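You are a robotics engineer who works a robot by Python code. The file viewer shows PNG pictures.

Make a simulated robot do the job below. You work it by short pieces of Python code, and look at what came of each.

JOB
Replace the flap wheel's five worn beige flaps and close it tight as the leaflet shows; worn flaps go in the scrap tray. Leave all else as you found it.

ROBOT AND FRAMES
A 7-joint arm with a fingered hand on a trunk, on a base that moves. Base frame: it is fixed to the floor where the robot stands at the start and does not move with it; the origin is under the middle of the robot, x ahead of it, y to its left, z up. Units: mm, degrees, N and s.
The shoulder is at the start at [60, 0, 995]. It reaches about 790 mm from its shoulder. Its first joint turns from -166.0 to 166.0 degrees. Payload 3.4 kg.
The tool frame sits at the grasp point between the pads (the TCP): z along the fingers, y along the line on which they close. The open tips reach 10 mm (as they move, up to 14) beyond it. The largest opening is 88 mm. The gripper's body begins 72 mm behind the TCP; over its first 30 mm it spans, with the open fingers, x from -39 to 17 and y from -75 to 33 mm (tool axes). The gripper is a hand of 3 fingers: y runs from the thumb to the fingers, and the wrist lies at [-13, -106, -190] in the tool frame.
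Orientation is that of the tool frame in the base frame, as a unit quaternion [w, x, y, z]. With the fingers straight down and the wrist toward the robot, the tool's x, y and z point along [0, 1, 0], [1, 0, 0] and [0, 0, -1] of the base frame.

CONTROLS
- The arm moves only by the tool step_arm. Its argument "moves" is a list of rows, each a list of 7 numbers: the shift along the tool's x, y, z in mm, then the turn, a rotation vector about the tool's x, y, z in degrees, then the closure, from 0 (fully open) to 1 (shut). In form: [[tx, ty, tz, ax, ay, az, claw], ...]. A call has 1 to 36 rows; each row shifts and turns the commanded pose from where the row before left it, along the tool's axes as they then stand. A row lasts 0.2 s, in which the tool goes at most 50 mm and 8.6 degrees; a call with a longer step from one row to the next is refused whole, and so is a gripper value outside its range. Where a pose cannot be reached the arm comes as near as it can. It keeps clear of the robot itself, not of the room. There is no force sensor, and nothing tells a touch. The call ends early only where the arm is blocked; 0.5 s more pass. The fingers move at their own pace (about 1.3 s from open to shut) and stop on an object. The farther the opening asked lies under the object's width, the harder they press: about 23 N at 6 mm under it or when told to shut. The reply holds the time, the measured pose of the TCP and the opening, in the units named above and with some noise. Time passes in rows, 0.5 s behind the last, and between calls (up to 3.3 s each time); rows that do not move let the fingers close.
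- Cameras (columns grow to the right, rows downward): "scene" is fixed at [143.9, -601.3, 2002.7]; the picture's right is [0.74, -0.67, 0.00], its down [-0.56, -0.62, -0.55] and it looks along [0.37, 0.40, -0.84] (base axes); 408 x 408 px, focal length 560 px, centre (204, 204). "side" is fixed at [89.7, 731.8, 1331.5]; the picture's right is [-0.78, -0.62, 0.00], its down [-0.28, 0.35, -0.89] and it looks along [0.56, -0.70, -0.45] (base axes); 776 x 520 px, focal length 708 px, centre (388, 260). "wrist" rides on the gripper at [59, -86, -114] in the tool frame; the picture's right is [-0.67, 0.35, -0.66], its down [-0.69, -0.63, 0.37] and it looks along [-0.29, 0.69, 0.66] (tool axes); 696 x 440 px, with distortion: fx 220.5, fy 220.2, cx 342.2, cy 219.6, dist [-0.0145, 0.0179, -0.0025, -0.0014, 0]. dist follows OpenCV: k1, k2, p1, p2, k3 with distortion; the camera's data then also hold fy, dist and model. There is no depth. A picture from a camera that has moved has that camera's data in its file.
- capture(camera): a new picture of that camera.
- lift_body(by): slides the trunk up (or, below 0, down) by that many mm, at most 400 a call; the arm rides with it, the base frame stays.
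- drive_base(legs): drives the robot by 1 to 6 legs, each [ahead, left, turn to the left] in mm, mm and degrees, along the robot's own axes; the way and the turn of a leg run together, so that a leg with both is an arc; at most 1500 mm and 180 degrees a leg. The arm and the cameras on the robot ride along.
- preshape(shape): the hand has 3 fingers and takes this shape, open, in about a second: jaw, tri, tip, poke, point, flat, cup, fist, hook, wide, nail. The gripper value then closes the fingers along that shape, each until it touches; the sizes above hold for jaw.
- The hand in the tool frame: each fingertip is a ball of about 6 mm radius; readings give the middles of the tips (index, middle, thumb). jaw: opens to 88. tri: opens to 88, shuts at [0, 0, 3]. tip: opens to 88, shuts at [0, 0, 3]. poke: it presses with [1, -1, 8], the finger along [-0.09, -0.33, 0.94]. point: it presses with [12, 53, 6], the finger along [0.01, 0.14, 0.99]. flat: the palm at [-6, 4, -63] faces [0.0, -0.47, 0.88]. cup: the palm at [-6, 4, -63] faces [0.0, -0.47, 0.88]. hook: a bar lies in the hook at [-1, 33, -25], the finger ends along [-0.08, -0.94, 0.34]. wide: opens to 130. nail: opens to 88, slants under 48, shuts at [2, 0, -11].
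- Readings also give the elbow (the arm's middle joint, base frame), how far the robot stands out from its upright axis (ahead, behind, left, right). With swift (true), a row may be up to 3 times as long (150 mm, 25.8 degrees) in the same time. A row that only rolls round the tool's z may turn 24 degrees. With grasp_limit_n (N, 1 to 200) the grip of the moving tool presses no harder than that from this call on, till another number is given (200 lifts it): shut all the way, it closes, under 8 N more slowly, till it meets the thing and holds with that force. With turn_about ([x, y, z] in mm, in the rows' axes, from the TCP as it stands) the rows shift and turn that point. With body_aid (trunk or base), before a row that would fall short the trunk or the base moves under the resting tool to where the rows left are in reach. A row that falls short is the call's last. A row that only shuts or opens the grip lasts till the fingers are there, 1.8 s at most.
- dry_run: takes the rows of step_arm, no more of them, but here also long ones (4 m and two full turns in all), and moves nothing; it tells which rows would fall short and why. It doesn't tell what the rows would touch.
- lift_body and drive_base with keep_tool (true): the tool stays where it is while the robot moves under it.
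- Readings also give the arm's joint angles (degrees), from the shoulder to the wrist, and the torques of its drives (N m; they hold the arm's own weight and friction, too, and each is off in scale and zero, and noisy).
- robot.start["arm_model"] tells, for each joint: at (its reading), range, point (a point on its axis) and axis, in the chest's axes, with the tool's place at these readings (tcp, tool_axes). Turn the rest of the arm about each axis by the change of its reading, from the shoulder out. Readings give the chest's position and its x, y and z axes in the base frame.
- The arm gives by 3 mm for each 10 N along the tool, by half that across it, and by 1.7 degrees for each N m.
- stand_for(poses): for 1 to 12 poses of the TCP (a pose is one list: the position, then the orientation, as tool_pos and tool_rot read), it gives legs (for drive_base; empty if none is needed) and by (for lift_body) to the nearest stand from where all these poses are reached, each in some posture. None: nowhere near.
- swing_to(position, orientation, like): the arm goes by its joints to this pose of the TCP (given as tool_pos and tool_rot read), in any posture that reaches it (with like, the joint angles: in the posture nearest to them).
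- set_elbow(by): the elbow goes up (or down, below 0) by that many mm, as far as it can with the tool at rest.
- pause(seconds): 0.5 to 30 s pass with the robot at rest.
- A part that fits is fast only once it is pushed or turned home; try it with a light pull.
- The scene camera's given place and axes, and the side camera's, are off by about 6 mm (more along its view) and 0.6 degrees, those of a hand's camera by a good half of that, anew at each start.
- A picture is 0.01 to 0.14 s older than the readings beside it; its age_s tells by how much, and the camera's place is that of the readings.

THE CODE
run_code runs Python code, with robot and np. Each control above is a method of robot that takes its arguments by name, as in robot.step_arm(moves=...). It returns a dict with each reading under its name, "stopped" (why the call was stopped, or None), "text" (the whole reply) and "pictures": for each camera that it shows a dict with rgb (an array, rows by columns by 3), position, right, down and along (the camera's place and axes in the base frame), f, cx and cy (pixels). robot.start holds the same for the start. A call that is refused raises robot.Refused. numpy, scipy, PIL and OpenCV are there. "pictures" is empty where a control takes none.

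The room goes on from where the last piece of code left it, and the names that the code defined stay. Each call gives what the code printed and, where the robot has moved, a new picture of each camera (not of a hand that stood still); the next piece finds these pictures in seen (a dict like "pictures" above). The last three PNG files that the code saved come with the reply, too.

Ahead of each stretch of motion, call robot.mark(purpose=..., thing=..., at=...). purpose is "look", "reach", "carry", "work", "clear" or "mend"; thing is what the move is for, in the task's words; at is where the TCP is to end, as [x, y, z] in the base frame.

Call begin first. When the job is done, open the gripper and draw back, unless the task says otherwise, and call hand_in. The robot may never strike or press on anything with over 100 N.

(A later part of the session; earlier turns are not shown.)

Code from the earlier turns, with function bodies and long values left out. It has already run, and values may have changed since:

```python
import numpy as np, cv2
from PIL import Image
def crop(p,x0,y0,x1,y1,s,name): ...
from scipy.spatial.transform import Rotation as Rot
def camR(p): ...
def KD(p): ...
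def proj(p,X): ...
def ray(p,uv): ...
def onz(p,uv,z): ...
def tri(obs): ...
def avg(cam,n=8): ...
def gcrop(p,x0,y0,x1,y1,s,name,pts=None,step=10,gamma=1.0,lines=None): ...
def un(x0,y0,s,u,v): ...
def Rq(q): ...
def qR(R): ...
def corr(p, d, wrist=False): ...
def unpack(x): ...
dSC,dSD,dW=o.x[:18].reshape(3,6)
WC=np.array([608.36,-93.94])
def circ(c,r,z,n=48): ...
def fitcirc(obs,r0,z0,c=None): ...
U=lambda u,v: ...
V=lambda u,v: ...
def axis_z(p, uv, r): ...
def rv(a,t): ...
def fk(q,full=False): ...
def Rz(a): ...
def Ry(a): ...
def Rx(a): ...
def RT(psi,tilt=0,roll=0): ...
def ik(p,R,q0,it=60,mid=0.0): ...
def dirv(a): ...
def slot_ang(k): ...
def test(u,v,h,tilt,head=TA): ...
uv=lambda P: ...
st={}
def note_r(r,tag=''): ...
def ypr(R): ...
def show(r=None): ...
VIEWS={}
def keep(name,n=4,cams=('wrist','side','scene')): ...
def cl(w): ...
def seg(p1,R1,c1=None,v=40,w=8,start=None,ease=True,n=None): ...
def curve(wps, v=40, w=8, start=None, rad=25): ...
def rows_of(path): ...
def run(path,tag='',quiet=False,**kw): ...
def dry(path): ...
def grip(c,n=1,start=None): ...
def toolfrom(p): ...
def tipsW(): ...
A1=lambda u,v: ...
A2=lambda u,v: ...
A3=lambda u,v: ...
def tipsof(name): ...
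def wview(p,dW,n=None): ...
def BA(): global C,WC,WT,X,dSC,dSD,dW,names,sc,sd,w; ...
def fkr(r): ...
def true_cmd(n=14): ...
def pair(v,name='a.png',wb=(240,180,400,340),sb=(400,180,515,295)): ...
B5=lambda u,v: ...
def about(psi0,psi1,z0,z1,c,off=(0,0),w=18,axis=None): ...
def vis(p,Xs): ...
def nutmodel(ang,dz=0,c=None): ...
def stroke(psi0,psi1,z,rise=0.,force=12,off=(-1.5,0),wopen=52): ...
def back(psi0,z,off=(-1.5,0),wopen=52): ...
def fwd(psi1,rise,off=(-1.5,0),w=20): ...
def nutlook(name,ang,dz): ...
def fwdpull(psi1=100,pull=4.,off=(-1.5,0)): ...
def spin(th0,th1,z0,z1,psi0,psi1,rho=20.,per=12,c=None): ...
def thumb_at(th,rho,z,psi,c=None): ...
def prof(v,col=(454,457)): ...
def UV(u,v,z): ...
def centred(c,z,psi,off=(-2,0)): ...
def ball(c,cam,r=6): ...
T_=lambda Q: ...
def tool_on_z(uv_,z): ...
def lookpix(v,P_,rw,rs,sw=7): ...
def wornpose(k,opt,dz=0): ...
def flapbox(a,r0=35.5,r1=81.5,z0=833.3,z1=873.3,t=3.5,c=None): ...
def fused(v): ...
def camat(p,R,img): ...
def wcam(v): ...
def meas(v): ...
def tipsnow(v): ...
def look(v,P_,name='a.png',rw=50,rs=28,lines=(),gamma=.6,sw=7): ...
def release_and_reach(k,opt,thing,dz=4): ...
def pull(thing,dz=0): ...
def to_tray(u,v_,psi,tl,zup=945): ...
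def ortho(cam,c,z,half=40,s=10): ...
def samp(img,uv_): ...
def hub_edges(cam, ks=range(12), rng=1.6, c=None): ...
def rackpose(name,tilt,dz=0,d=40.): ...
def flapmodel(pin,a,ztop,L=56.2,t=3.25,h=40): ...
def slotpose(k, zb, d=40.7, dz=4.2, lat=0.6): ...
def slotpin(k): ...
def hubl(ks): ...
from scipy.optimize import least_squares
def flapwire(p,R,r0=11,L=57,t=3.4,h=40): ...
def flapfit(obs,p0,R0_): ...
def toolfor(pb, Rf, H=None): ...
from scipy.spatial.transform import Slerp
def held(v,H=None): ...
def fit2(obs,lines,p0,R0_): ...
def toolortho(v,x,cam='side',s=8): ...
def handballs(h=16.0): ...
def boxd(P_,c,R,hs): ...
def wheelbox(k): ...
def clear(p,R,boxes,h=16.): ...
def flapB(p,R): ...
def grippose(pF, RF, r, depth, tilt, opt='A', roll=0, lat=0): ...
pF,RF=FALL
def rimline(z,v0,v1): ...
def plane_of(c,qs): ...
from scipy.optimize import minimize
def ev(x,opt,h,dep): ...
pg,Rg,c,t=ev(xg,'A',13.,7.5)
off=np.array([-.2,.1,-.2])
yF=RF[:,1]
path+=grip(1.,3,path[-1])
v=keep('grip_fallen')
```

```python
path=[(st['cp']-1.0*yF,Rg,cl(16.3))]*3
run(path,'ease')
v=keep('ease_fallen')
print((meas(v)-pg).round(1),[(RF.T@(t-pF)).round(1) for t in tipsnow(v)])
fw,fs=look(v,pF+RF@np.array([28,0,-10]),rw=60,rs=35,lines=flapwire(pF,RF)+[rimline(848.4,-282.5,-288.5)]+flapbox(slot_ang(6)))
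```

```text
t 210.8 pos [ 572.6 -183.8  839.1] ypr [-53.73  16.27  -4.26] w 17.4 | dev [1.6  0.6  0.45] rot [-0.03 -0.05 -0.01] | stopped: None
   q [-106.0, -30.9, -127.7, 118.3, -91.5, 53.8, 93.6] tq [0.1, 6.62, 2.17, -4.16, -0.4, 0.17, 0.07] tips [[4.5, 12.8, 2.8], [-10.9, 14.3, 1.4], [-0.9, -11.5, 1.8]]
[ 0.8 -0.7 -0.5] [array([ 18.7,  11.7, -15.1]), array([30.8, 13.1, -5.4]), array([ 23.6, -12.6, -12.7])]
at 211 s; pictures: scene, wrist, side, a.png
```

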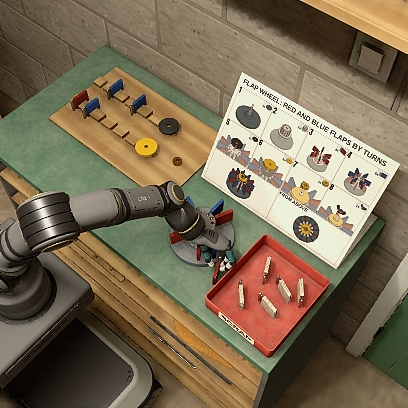

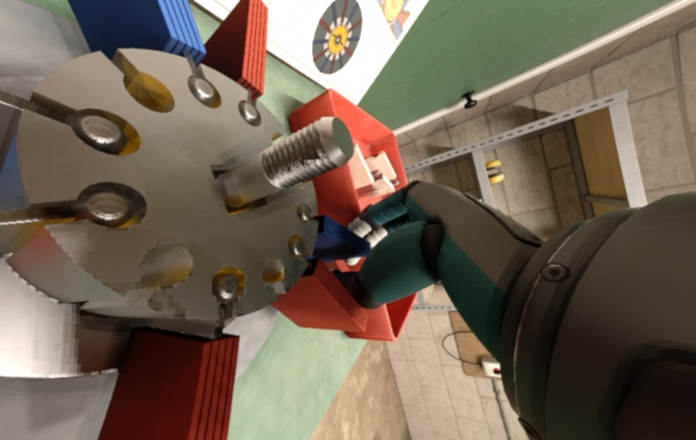

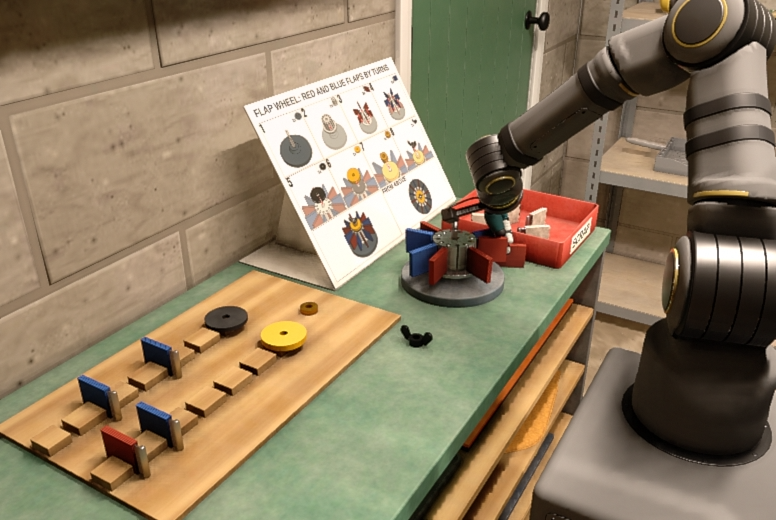

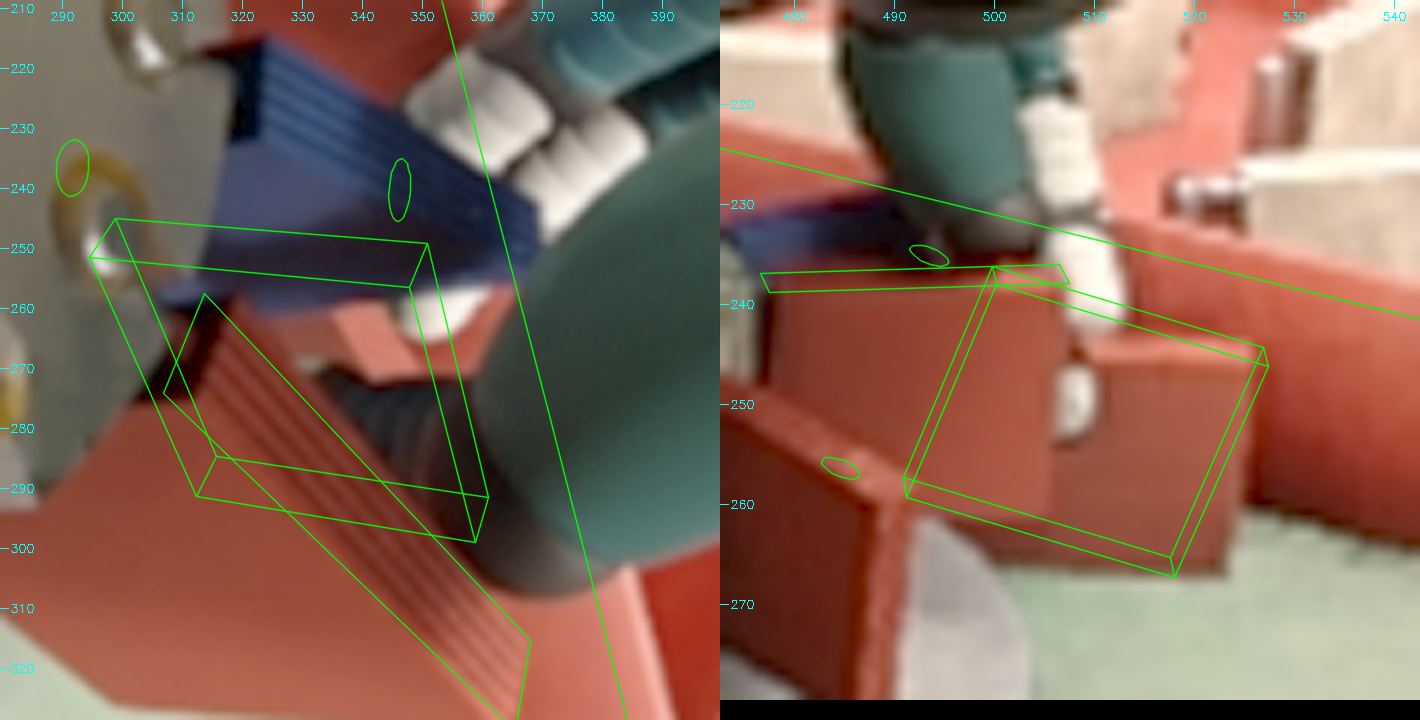

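```python
obs=[((57,-3.5,-40),fs(1226,574)),((57,-3.5,0),fs(1246,362))]
ln=[((11,-3.5,-40),(57,-3.5,-40),fs(1010,572)),((11,-3.5,0),(57,-3.5,0),fs(1110,362)),((11,3.5,0),(57,3.5,0),fs(1140,339)),((11,-3.5,0),(57,-3.5,0),fw(334,310)),((11,-3.5,0),(57,-3.5,0),fw(372,379)),((11,3.5,0),(57,3.5,0),fw(378,310)),((11,3.5,0),(57,3.5,0),fw(418,374))]
def fit_level(obs,lines,x0,z):
    def res(x):
        R=Rz(x[2]);p=np.array([x[0],x[1],z])
        r=[proj(c,p+R@np.array(m,float))[0]-q for m,(c,q) in obs]
        for m0,m1,(c,q) in lines:
            a,b=proj(c,[p+R@np.array(m0,float),p+R@np.array(m1,float)]);d=(b-a)/np.linalg.norm(b-a);r.append([d[0]*(q-a)[1]-d[1]*(q-a)[0]])
        return np.concatenate(r)
    s=least_squares(res,x0);return np.array([s.x[0],s.x[1],z]),Rz(s.x[2]),s.x[2],s.fun.round(1)
pF,RF,aF,e=fit_level(obs,ln,[586,-178,-145.],840.7);print(pF.round(1),aF,e,np.linalg.norm(pF[:2]-WC))
print([(RF.T@(t-pF)).round(1) for t in tipsnow(v)])
S_=corr(v['side'],dSD);qs=[]
for x in range(520,552,4):
    y0=221+(x-458)*(245-221)/(557-458)-2;ys=np.arange(y0-4,y0+4,.1);pr=samp(S_['rgb'].astype(np.float32),np.c_[np.full(len(ys),x),ys]).mean(1)
    dg=pr[10:]-pr[:-10];i=np.argmin(dg);qs.append((x,ys[i+5]))
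print([np.round(uv(onz(S_,np.array(q),848.4)),1).tolist() for q in qs])
print(np.round(uv(onz(*fw(628,570),848.4)),1),np.round(uv(onz(*fw(655,715),848.4)),1))
fw,fs=look(v,pF+RF@np.array([28,0,-5]),rw=60,rs=35,lines=flapwire(pF,RF))
C_=corr(v['scene'],dSC);gcrop(C_,180,220,270,310,10,'b.png',gamma=.7,lines=[proj(C_,l) for l in flapwire(pF,RF)])
```

```text
[ 591.9 -173.3  840.7] -147.97982389802425 [-0.1  0.8  0.1 -0.3  0.1  0.9  0.4 -0.3  0.3 -0.  -0.2] 82.05073326021945
[array([18.8, 11.5, -5.3]), array([33. , 13.7,  0.4]), array([ 25.5, -12.4,  -4.7])]
[[528.7, -292.8, 848.4], [521.7, -292.6, 848.4], [514.9, -292.4, 848.4], [509.2, -295.5, 848.4], [502.4, -295.2, 848.4], [495.6, -295.0, 848.4], [488.7, -294.5, 848.4], [482.0, -294.2, 848.4]]
[ 493.  -294.8  848.4] [ 473.9 -291.1  848.4]
at 211 s; pictures: a.png, b.png
```

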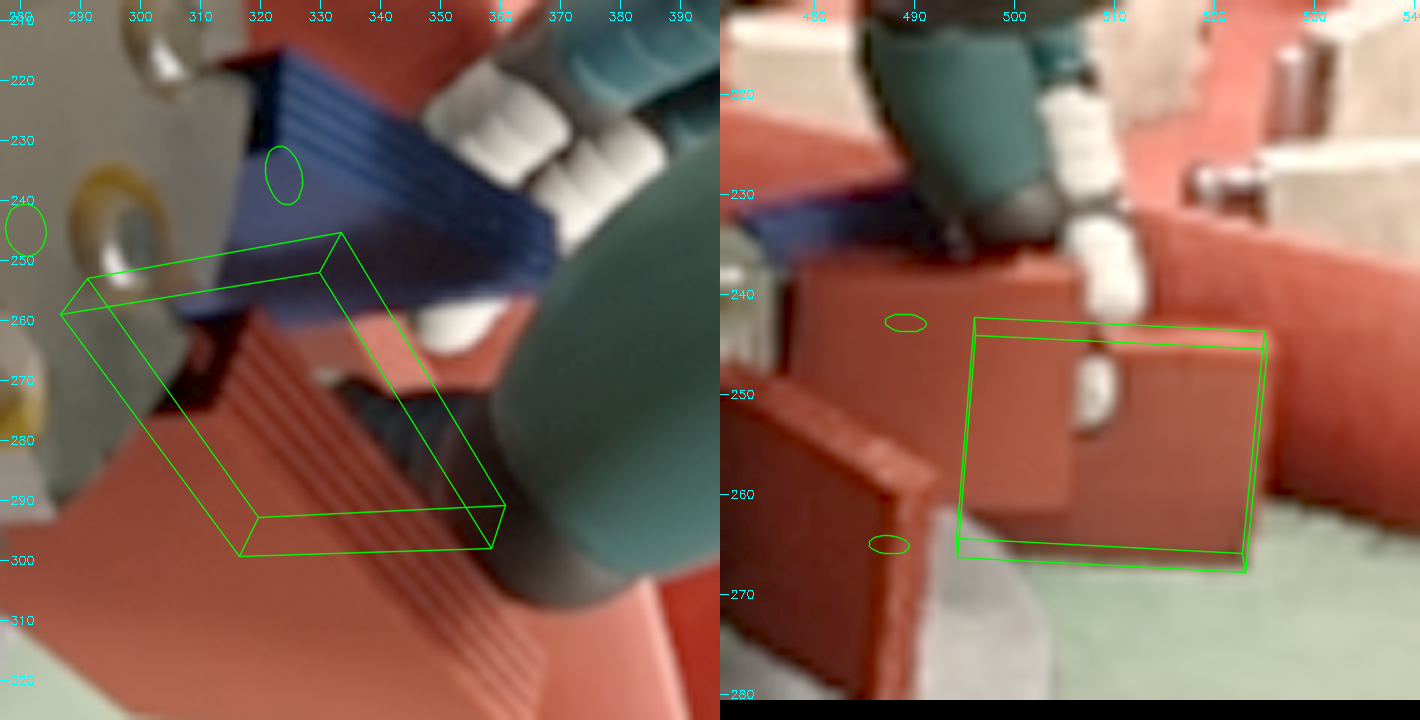

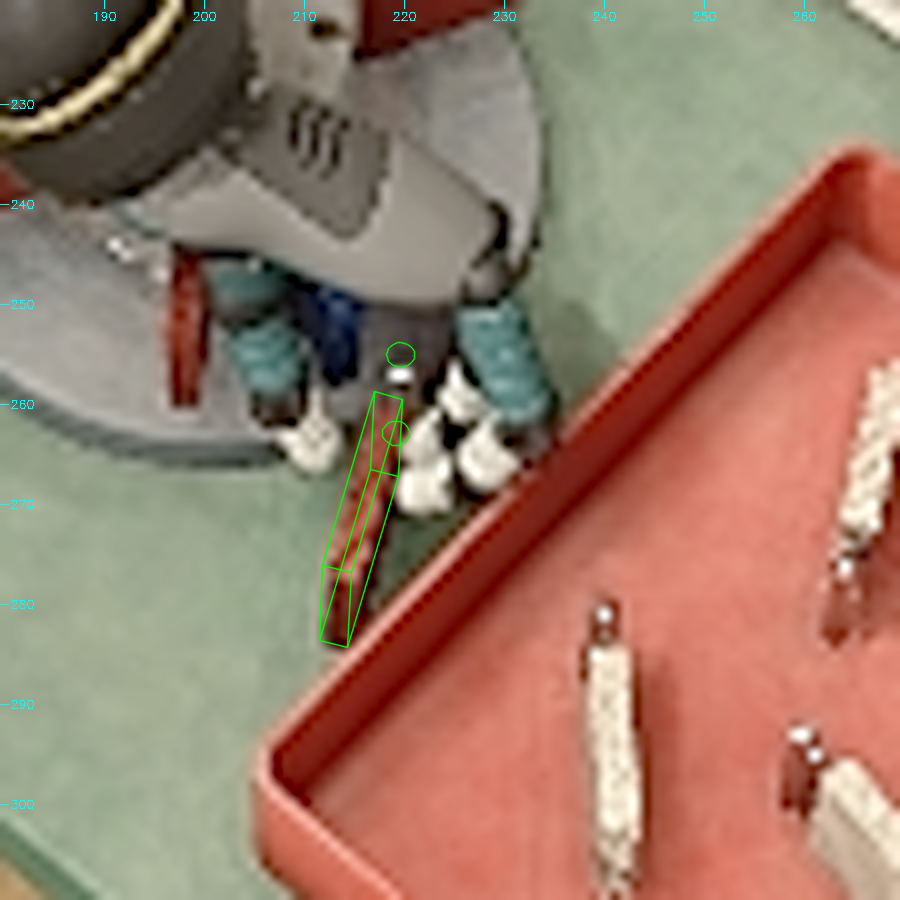

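```python
TRAYW=(UV(562,-295.5,824.2),Rz(7.6-1.0),np.array([108,1.3,24.2]))
pF=pF+2.0*RF[:,0]
pn,Rn=fused(v)
print('now',np.round(clear(pn,Rn,[TRAYW,wheelbox(5),wheelbox(6),flapB(pF,RF)],12.8),1))
for dep in (8,9.5,11):
  for rmin in (24,27,30):
      best=None
      for t0 in (0,15):
        def cost(x):
            c=ev(x,'A',12.8,dep)[2];return np.log(np.exp(-2*(c-[0,0,0,1.])).sum())/2+.004*x[2]**2+.01*x[4]**2+.0005*x[1]**2
        s=minimize(cost,[rmin+1,t0,-2,0,0],bounds=[(rmin,40),(-10,18),(-10,10),(-3,3),(-8,8)],method='Powell')
        if best is None or s.fun<best.fun: best=s
      p,R,c,t=ev(best.x,'A',12.8,dep);cam=p+R@np.array([59,-86,-114.])
      print(dep,rmin,best.x.round(1),c.round(1),np.round(ypr(R)),t[:,[0,2]].round(1).tolist(),(p-pn).round(1),'cam',round(np.linalg.norm(cam[:2]-WC)),round(cam[2]))
cam=pn+Rn@np.array([59,-86,-114.]);print(cam,np.linalg.norm(cam[:2]-WC))
```

```text
now [6.  4.3 0.7 2. ]
8 24 [24.  17.  -4.8 -0.4 -0.1] [1.6 2.8 1.9 3.1] [-57.  17.  -5.] [[19.8, -12.0], [33.6, -8.0], [24.9, -11.3]] [-1.9 -2.2 -6.2] cam 36 917
8 27 [27.  18.  -5.9 -0.6 -2.1] [0.9 3.1 1.2 2.6] [-58.  18.  -6.] [[23.1, -12.2], [36.8, -8.0], [27.7, -11.8]] [-4.5 -3.6 -6.5] cam 35 913
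8 30 [30.  18.  -3.3 -1.9 -0.1] [0.  5.4 0.4 1.5] [-57.  18.  -3.] [[26.0, -12.2], [39.6, -8.0], [30.8, -11.1]] [-7.8 -4.  -6.1] cam 34 918
9.5 24 [24.  16.9 -5.9 -0.2 -0.6] [1.3 2.1 1.5 3.2] [-57.  17.  -6.] [[19.9, -13.5], [33.6, -9.5], [24.8, -13.1]] [-1.8 -2.3 -7.8] cam 37 913
9.5 27 [27.  18.  -6.2 -0.6 -2.1] [0.7 2.6 1.  2.6] [-58.  18.  -6.] [[23.1, -13.7], [36.8, -9.5], [27.7, -13.4]] [-4.5 -3.6 -8. ] cam 36 911
9.5 30 [30.  18.  -5.5 -1.5 -2.3] [-0.1  4.3  0.2  1.6] [-59.  18.  -5.] [[26.2, -13.7], [39.9, -9.5], [30.6, -13.2]] [-7.6 -4.4 -7.9] cam 35 912
11 24 [24.  17.6 -5.3 -0.9 -0.1] [0.9 1.6 1.1 2.6] [-56.  18.  -5.] [[19.9, -15.1], [33.6, -11.0], [24.9, -14.6]] [-2.1 -1.7 -9.3] cam 38 912
11 27 [27.  18.  -7.  -0.9 -2.9] [0.3 2.3 0.5 2.2] [-59.  18.  -7.] [[23.2, -15.2], [36.9, -11.0], [27.6, -15.1]] [-4.7 -3.4 -9.6] cam 37 908
11 30 [30.  18.  -7.4 -1.2 -4. ] [-0.4  3.8 -0.2  1.6] [-60.  18.  -7.] [[26.4, -15.2], [40.0, -11.0], [30.5, -15.2]] [-7.4 -4.6 -9.7] cam 36 907
[588.06 -57.35 924.49] 40.53194689003643
at 211 s; pictures: none, as the robot has not moved
```

```python
pg,Rg,c,t=ev([25,15.5,-4.8,-.3,0],'A',12.8,9.5);print(c.round(1),t.round(1))
off=st['cp']-pn;print(off.round(1))
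path=seg(pg+np.array([-.9,0,-.5]),Rg,v=4,n=2)
path+=grip(path[-1][2],2,path[-1])+grip(1.,3,path[-1])
run(path,'grip fallen 2',grasp_limit_n=15)
v=keep('grip_fallen2')
print((meas(v)-pg).round(1),[(RF.T@(t-pF)).round(1) for t in tipsnow(v)])
fw,fs=look(v,pF+RF@np.array([28,0,-5]),rw=60,rs=35,lines=flapwire(pF,RF))
C_=corr(v['scene'],dSC);gcrop(C_,180,220,270,310,10,'b.png',gamma=.7,lines=[proj(C_,l) for l in flapwire(pF,RF)]);
```

```text
[0.5 3.4 1.5 3.2] [[ 20.7   7.9 -13.1]
 [ 34.6   7.9  -9.5]
 [ 25.8  -8.1 -12.6]]
[-0.5  0.2  0.3]
t 212.9 pos [ 568.4 -187.2  830.7] ypr [-56.62  15.58  -4.72] w 4.6 | dev [0.46 0.12 0.25] rot [-0.1  -0.03  0.07] | stopped: None
   q [-105.9, -33.5, -127.4, 118.0, -93.4, 56.5, 97.4] tq [-0.19, 6.8, 2.55, -3.78, -0.38, 0.19, 0.06] tips [[5.4, 7.6, 3.0], [-9.9, 8.2, 2.7], [0.5, -8.0, 2.2]]
[-0.2  0.1 -0.3] [array([ 20.5,   7.3, -13.7]), array([35.1,  7.9, -9.3]), array([ 25.4,  -8.3, -12.9])]
at 213 s; pictures: scene, wrist, side, a.png, b.png
```

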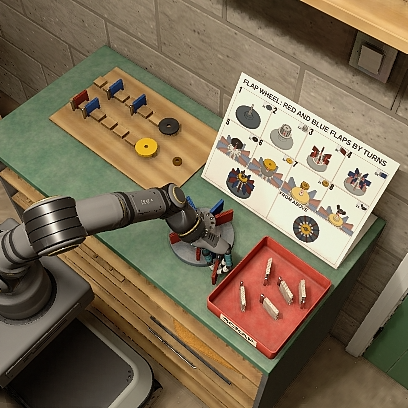

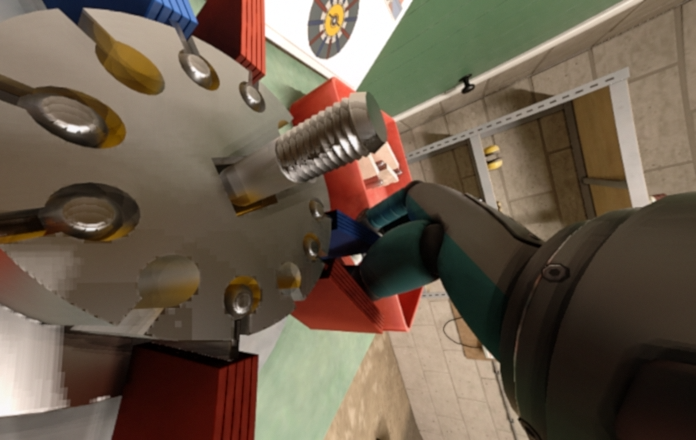

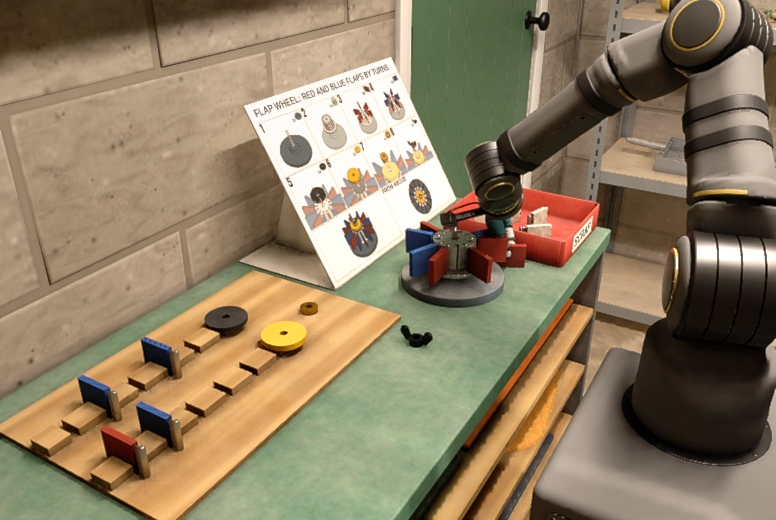

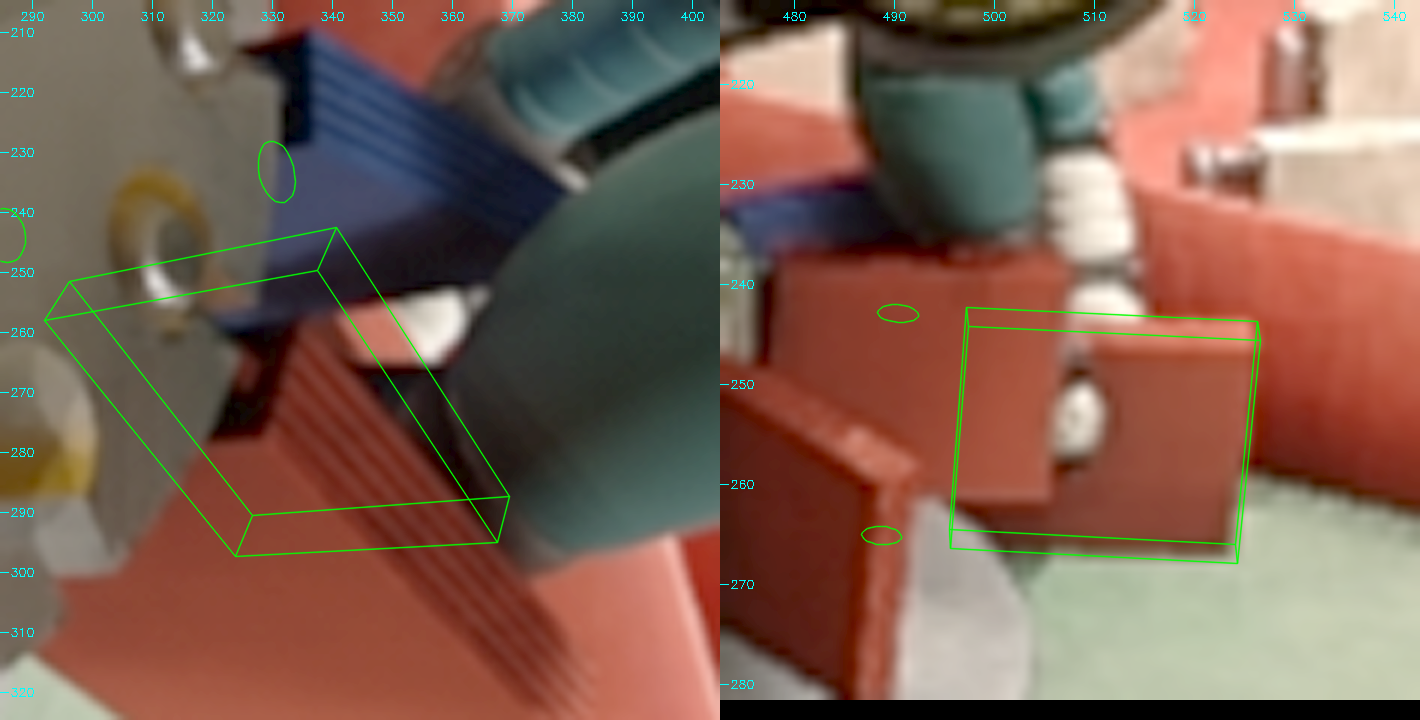

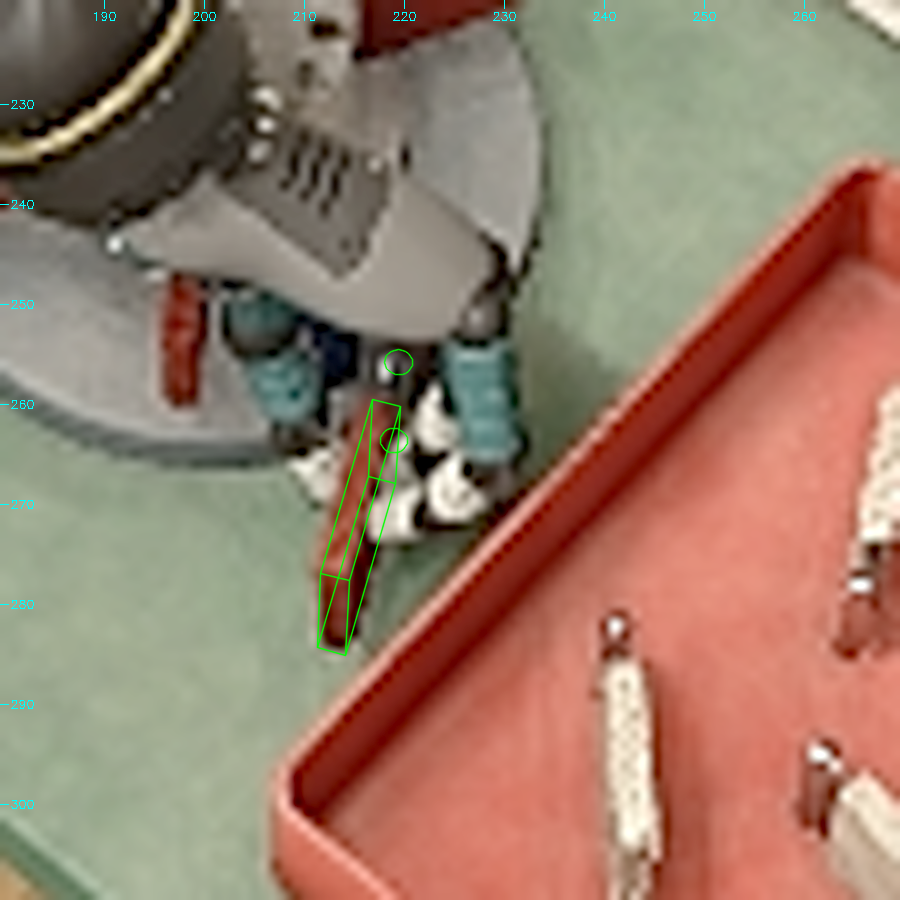

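```python
pt,Rt=fused(v);HM=dict(R=Rt.T@RF,p=Rt.T@(pF-pt))
up=st['cp']+[0,0,86]
robot.mark(purpose='mend',thing='fallen red flap',at=[float(x) for x in up])
path=seg(up,st['cR'],v=13)
run(path,'lift fallen')
v=keep('lift_fallen')
pF,RF=held(v)
fw,fs=look(v,pF+RF@np.array([25,0,-20]),rw=56,rs=32,lines=flapwire(pF,RF))
fw,fs=look(v,pF+RF@np.array([25,0,-20]),name='b.png',rw=56,rs=32)
```

```text
t 215.0 pos [ 567.5 -186.   917.6] ypr [-56.62  15.58  -4.72] w 3.9 | dev [-0.44  1.32  1.15] rot [-0.1  -0.03  0.07] | stopped: None
   q [-95.4, -21.2, -115.8, 114.8, -76.0, 56.1, 80.6] tq [-0.19, 5.55, 2.0, -4.71, -0.31, 0.12, 0.05] tips [[3.4, 7.4, 2.7], [-10.3, 7.7, 2.6], [0.5, -8.0, 2.2]]
at 215 s; pictures: scene, wrist, side, a.png, b.png
```

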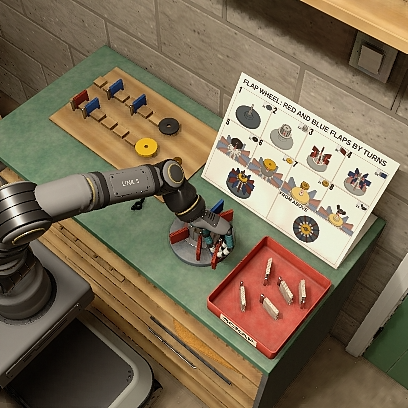

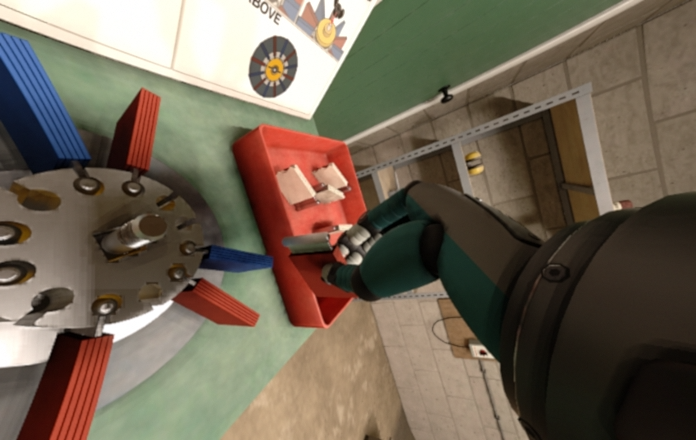

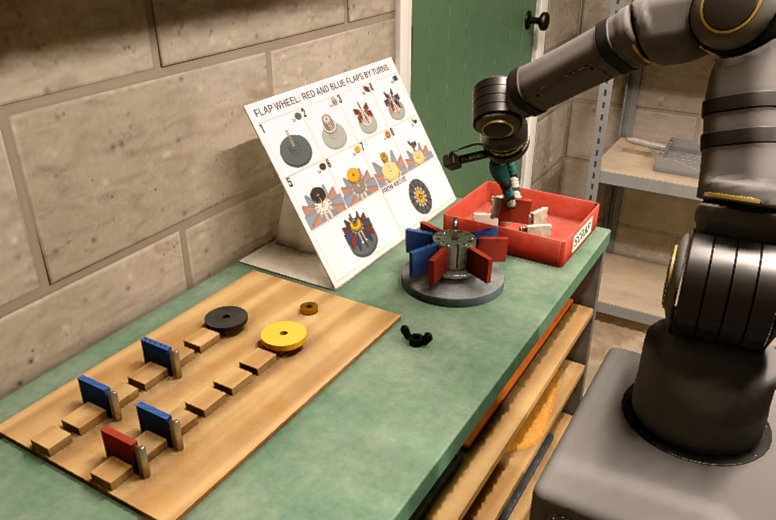

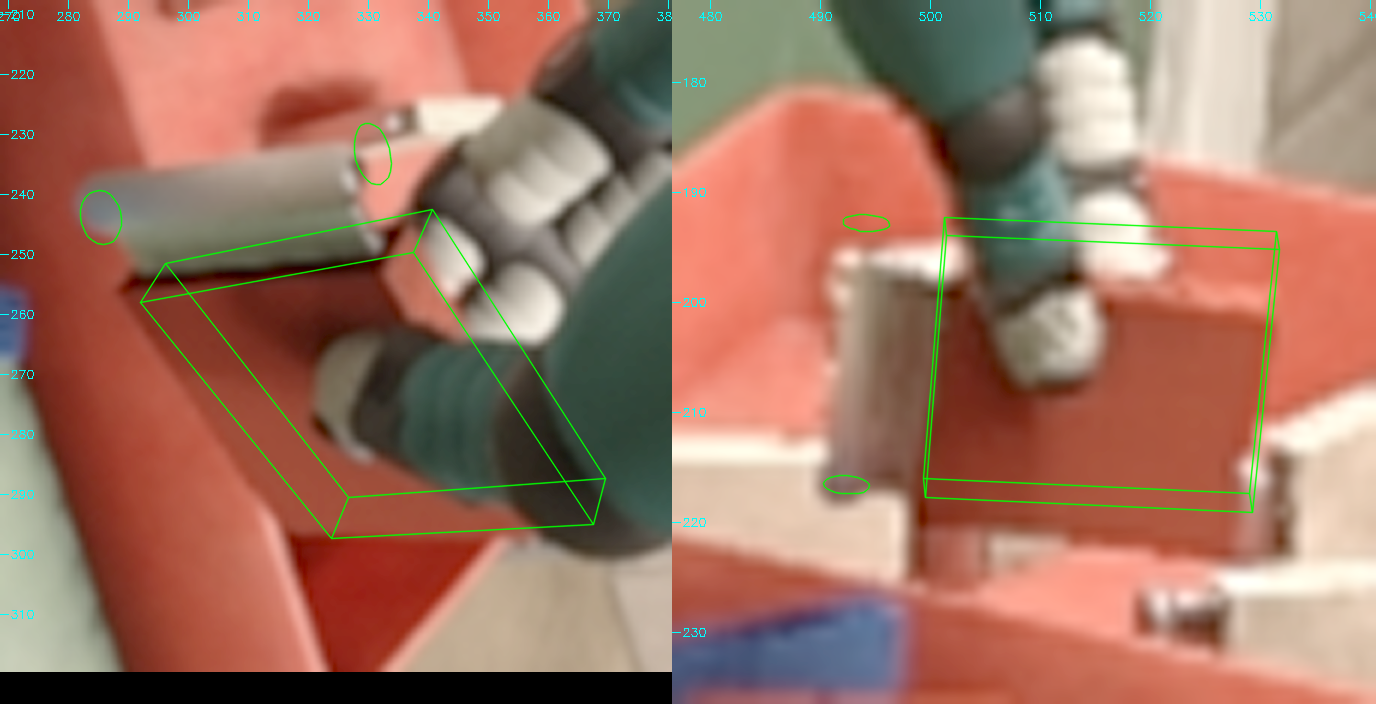

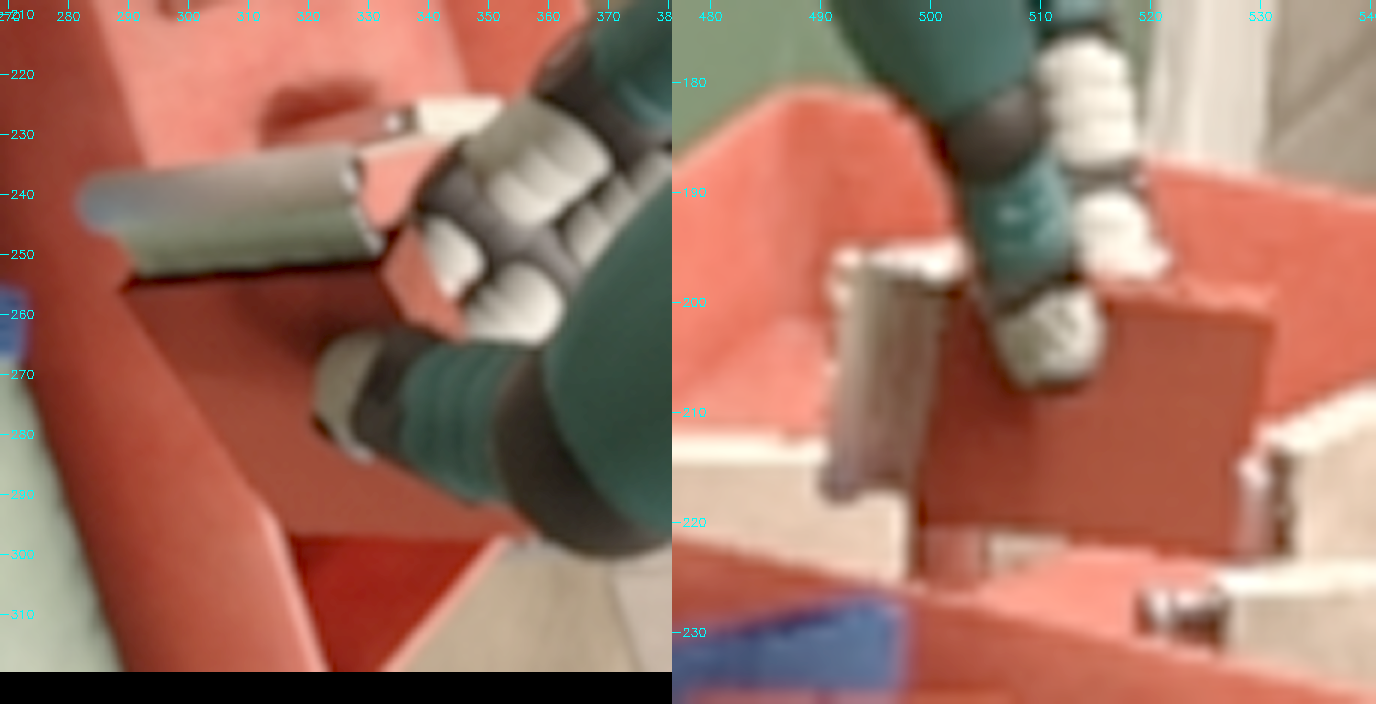

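```python
obs=[((11,-3.5,-40),fw(118,293)),((11,-3.5,0),fw(383,268)),((11,3.5,0),fw(412,222)),((57,-3.5,-40),fw(290,536)),((57,-3.5,0),fs(1273,323)),((0,0,0),fw(350,176)),((0,0,-39),fw(97,203)),((0,0,-39),fs(842,487))]
ln=[((57,-3.5,-40),(57,-3.5,0),fw(490,536)),((11,-3.5,-40),(57,-3.5,-40),fs(950,527)),((11,-3.5,-40),(57,-3.5,-40),fs(1200,551)),((11,-3.5,0),(57,-3.5,0),fs(1120,302)),((57,-3.5,-40),(57,-3.5,0),fs(1256,440)),((11,-3.5,0),(57,-3.5,0),fw(410,315))]
pF2,RF2,e=fit2(obs,ln,pF,RF);print(pF2.round(1),RF2.round(2),e)
print('turn',np.degrees(Rot.from_matrix(RF.T@RF2).as_rotvec()).round(1),[(RF2.T@(t-pF2)).round(1) for t in tipsnow(v)])
look(v,pF+RF@np.array([25,0,-20]),rw=56,rs=32,lines=flapwire(pF2,RF2));
```

```text
[ 588.2 -175.2  922.7] [[-0.86  0.5  -0.08]
 [-0.5  -0.87  0.02]
 [-0.06  0.05  1.  ]] [ 0.1 -0.5  0.   0.2 -0.8  0.7 -0.4 -0.8  1.3 -1.6  0.4 -1.  -0.5  0.   0.1  0.8 -0.8  0.1 -0.3  1.4 -0.7 -0.1]
turn [ 3.1  3.4 -2. ] [array([20.5,  6.4, -7.7]), array([33.4,  7.4, -3.2]), array([24.1, -8.8, -6.7])]
at 215 s; pictures: a.png
```

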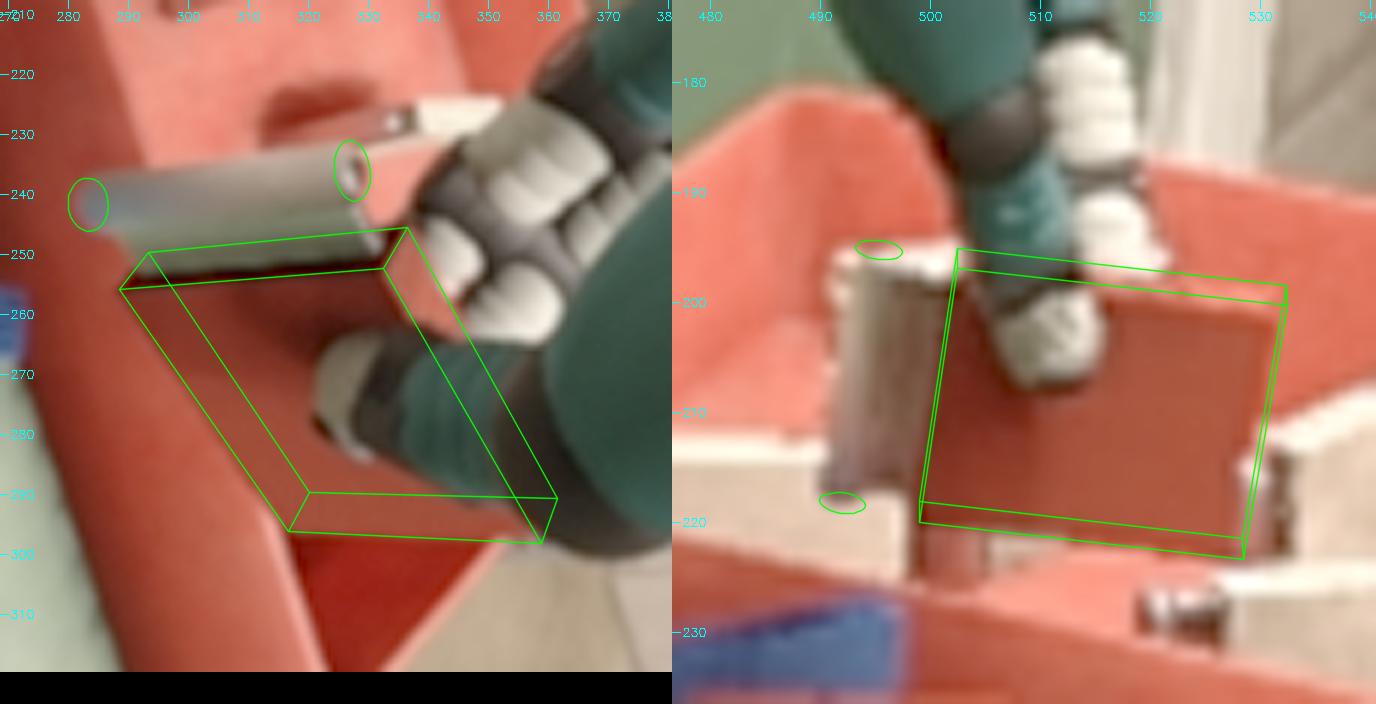

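```python
v0=VIEWS['lift_fallen']
r=robot.pause(seconds=.5);note_r(r,'pause');print(r['text'])
v=keep('lift_fallen_p')
def shift(a,b,x0,y0,x1,y1):
    A=cv2.cvtColor(a[y0:y1,x0:x1],cv2.COLOR_RGB2GRAY).astype(np.float32);B=cv2.cvtColor(b[y0:y1,x0:x1],cv2.COLOR_RGB2GRAY).astype(np.float32)
    M=np.eye(2,3,dtype=np.float32);cc,M=cv2.findTransformECC(A,B,M,cv2.MOTION_TRANSLATION,(3,100,1e-6),None,1);return M[:,2].round(2),round(cc,3)
print('pin bottom',shift(v0['wrist']['rgb'],v['wrist']['rgb'],277,233,297,258),'pin top',shift(v0['wrist']['rgb'],v['wrist']['rgb'],320,238,335,258))
Image.fromarray(np.hstack([gcrop(w['wrist'],270,215,370,315,7,None,gamma=.6) for w in (v0,v)])).save('a.png')
```

```text
time: 215.5
tool_pos: [567.6, -186.0, 917.6]
tool_rot: [0.078, 0.95, 0.279, -0.118]
grip_width: 4.5
shape: jaw
fingertips: [[3.4, 7.4, 2.7], [-10.3, 7.7, 2.6], [0.5, -8.0, 2.2]]
joint angles: [-95.4, -21.2, -115.9, 114.8, -76.0, 56.1, 80.6]
joint torques: [-0.17, 5.17, 1.96, -4.36, -0.39, 0.03, 0.09]
elbow: [256.1, -41.0, 1229.6]
trunk travel left (down, up): [-468.0, 122.0]
robot x, y, heading: [141.4, 47.2, 7.6]
stands out: [446.0, 263.0, 276.0, 330.0]
chest position: [141.4, 50.0, 994.4]
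chest axes: [[0.9912, 0.1326, 0.0004], [-0.1326, 0.9912, -0.0001], [-0.0004, 0.0001, 1.0]]
pin bottom (array([-0.16,  0.47], dtype=float32), 0.968) pin top (array([0.01, 0.15], dtype=float32), 0.993)
at 216 s; pictures: scene, wrist, side, a.png
```

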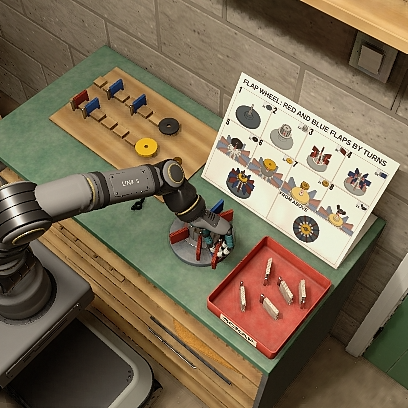

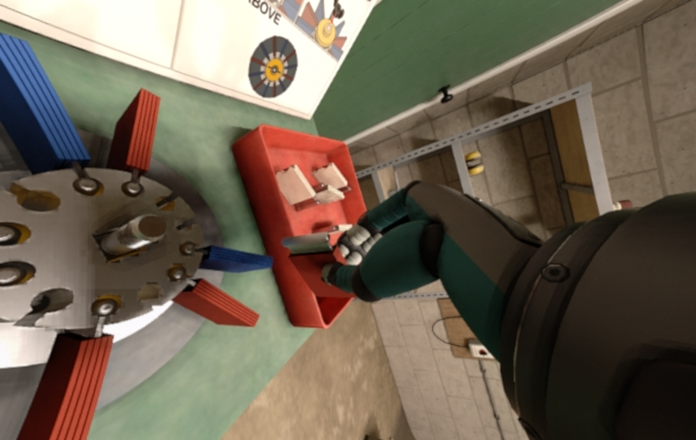

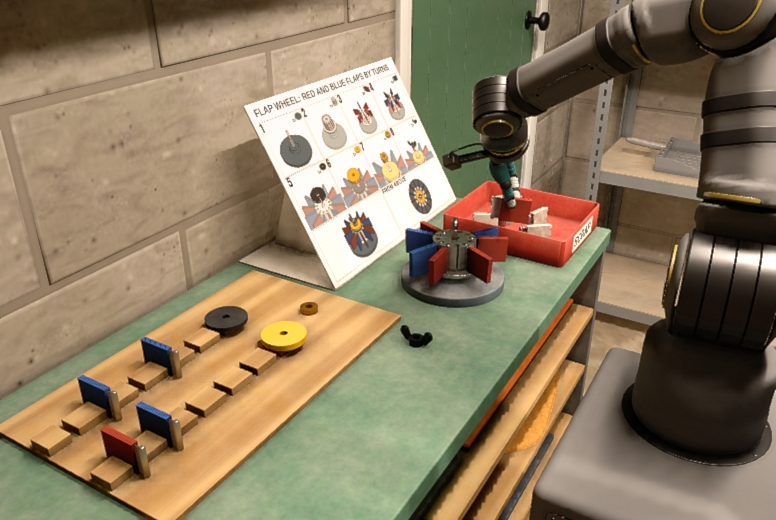

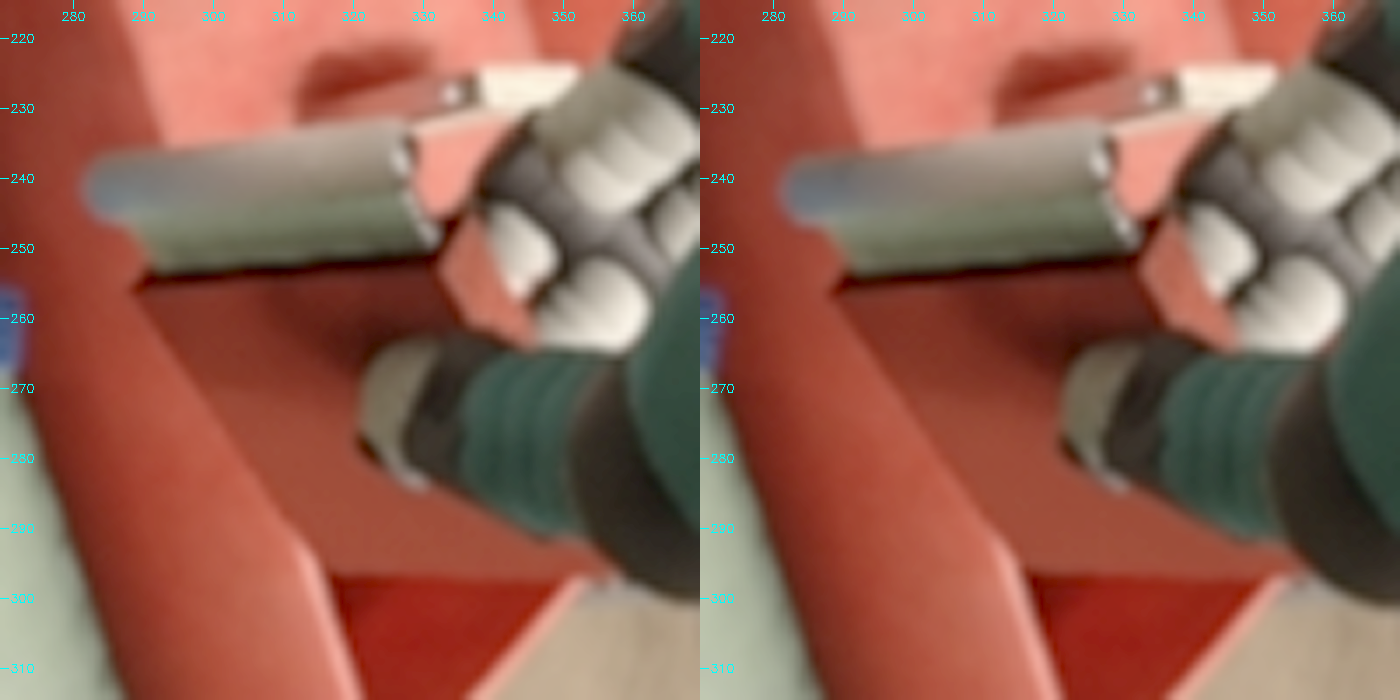

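```python
pt,Rt=fused(v);HM=dict(R=Rt.T@RF2,p=Rt.T@(pF2-pt))
def flappath(pb0,R0f,wps,n,off=np.zeros(3),c=1.):
    # pin bottom along a Bezier through wps, orientation slerped to the last
    pts=[pb0]+[w for w in wps[:-1]];R1f=wps[-1];sl=Slerp([0,1],Rot.from_matrix([R0f,R1f]))
    wt=np.ones(n)
    if n>=5: wt[[0,-1]]=.35;wt[[1,-2]]=.75
    out=[]
    for s_ in np.minimum(np.cumsum(wt)/wt.sum(),1):
        Q=np.array(pts)
        while len(Q)>1: Q=Q[:-1]*(1-s_)+Q[1:]*s_
        p_,R_=toolfor(Q[0],sl(s_).as_matrix());out.append((p_+off*(1-s_),R_,c))
    return out
pb0=pF2+RF2@np.array([0,0,-40.]);pb1=slotpin(4)+[0,0,881.]
path=flappath(pb0,RF2,[np.array([598,-160,890.]),pb1+[0,0,10],pb1,Rz(slot_ang(4))],12,off=st['cp']-pt)
print(np.round(ypr(path[-1][1]),1),path[-1][0].round(1));dry(path)
robot.mark(purpose='carry',thing='new red flap',at=[float(x) for x in path[-1][0]])
run(path,'R2 to k4 again')
v=keep('R2_over2')
pF,RF=held(v);print((meas(v)-st['cp']).round(1))
fw,fs=look(v,pF+RF@np.array([15,0,-25]),rw=50,rs=28,lines=flapwire(pF,RF)+hubl([3,4,5]))
fw,fs=look(v,pF+RF@np.array([15,0,-25]),name='b.png',rw=50,rs=28)
```

```text
[16.1 18.9 -1.5] [ 617.6 -140.6  916.7]
every row is in reach
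fingertips at the last pose, as now bent (base frame): [[625.0, -137.0, 913.0], [628.0, -149.0, 918.0], [611.0, -144.0, 915.0]]
t 218.5 pos [ 618.1 -140.7  915.3] ypr [16.49 18.97 -1.54] w 4.6 | dev [ 0.46 -0.13 -1.36] rot [-0.06 -0.1   0.35] | stopped: None
   q [-70.5, -45.2, -91.5, 116.2, -65.4, 30.3, -4.8] tq [-0.65, 4.56, 4.44, -3.71, -0.09, -0.44, 0.06] tips [[3.4, 7.4, 2.7], [-10.3, 7.7, 2.6], [-0.6, -7.5, 1.7]]
[ 0.6  0.8 -0.3]
at 219 s; pictures: scene, wrist, side, a.png, b.png
```

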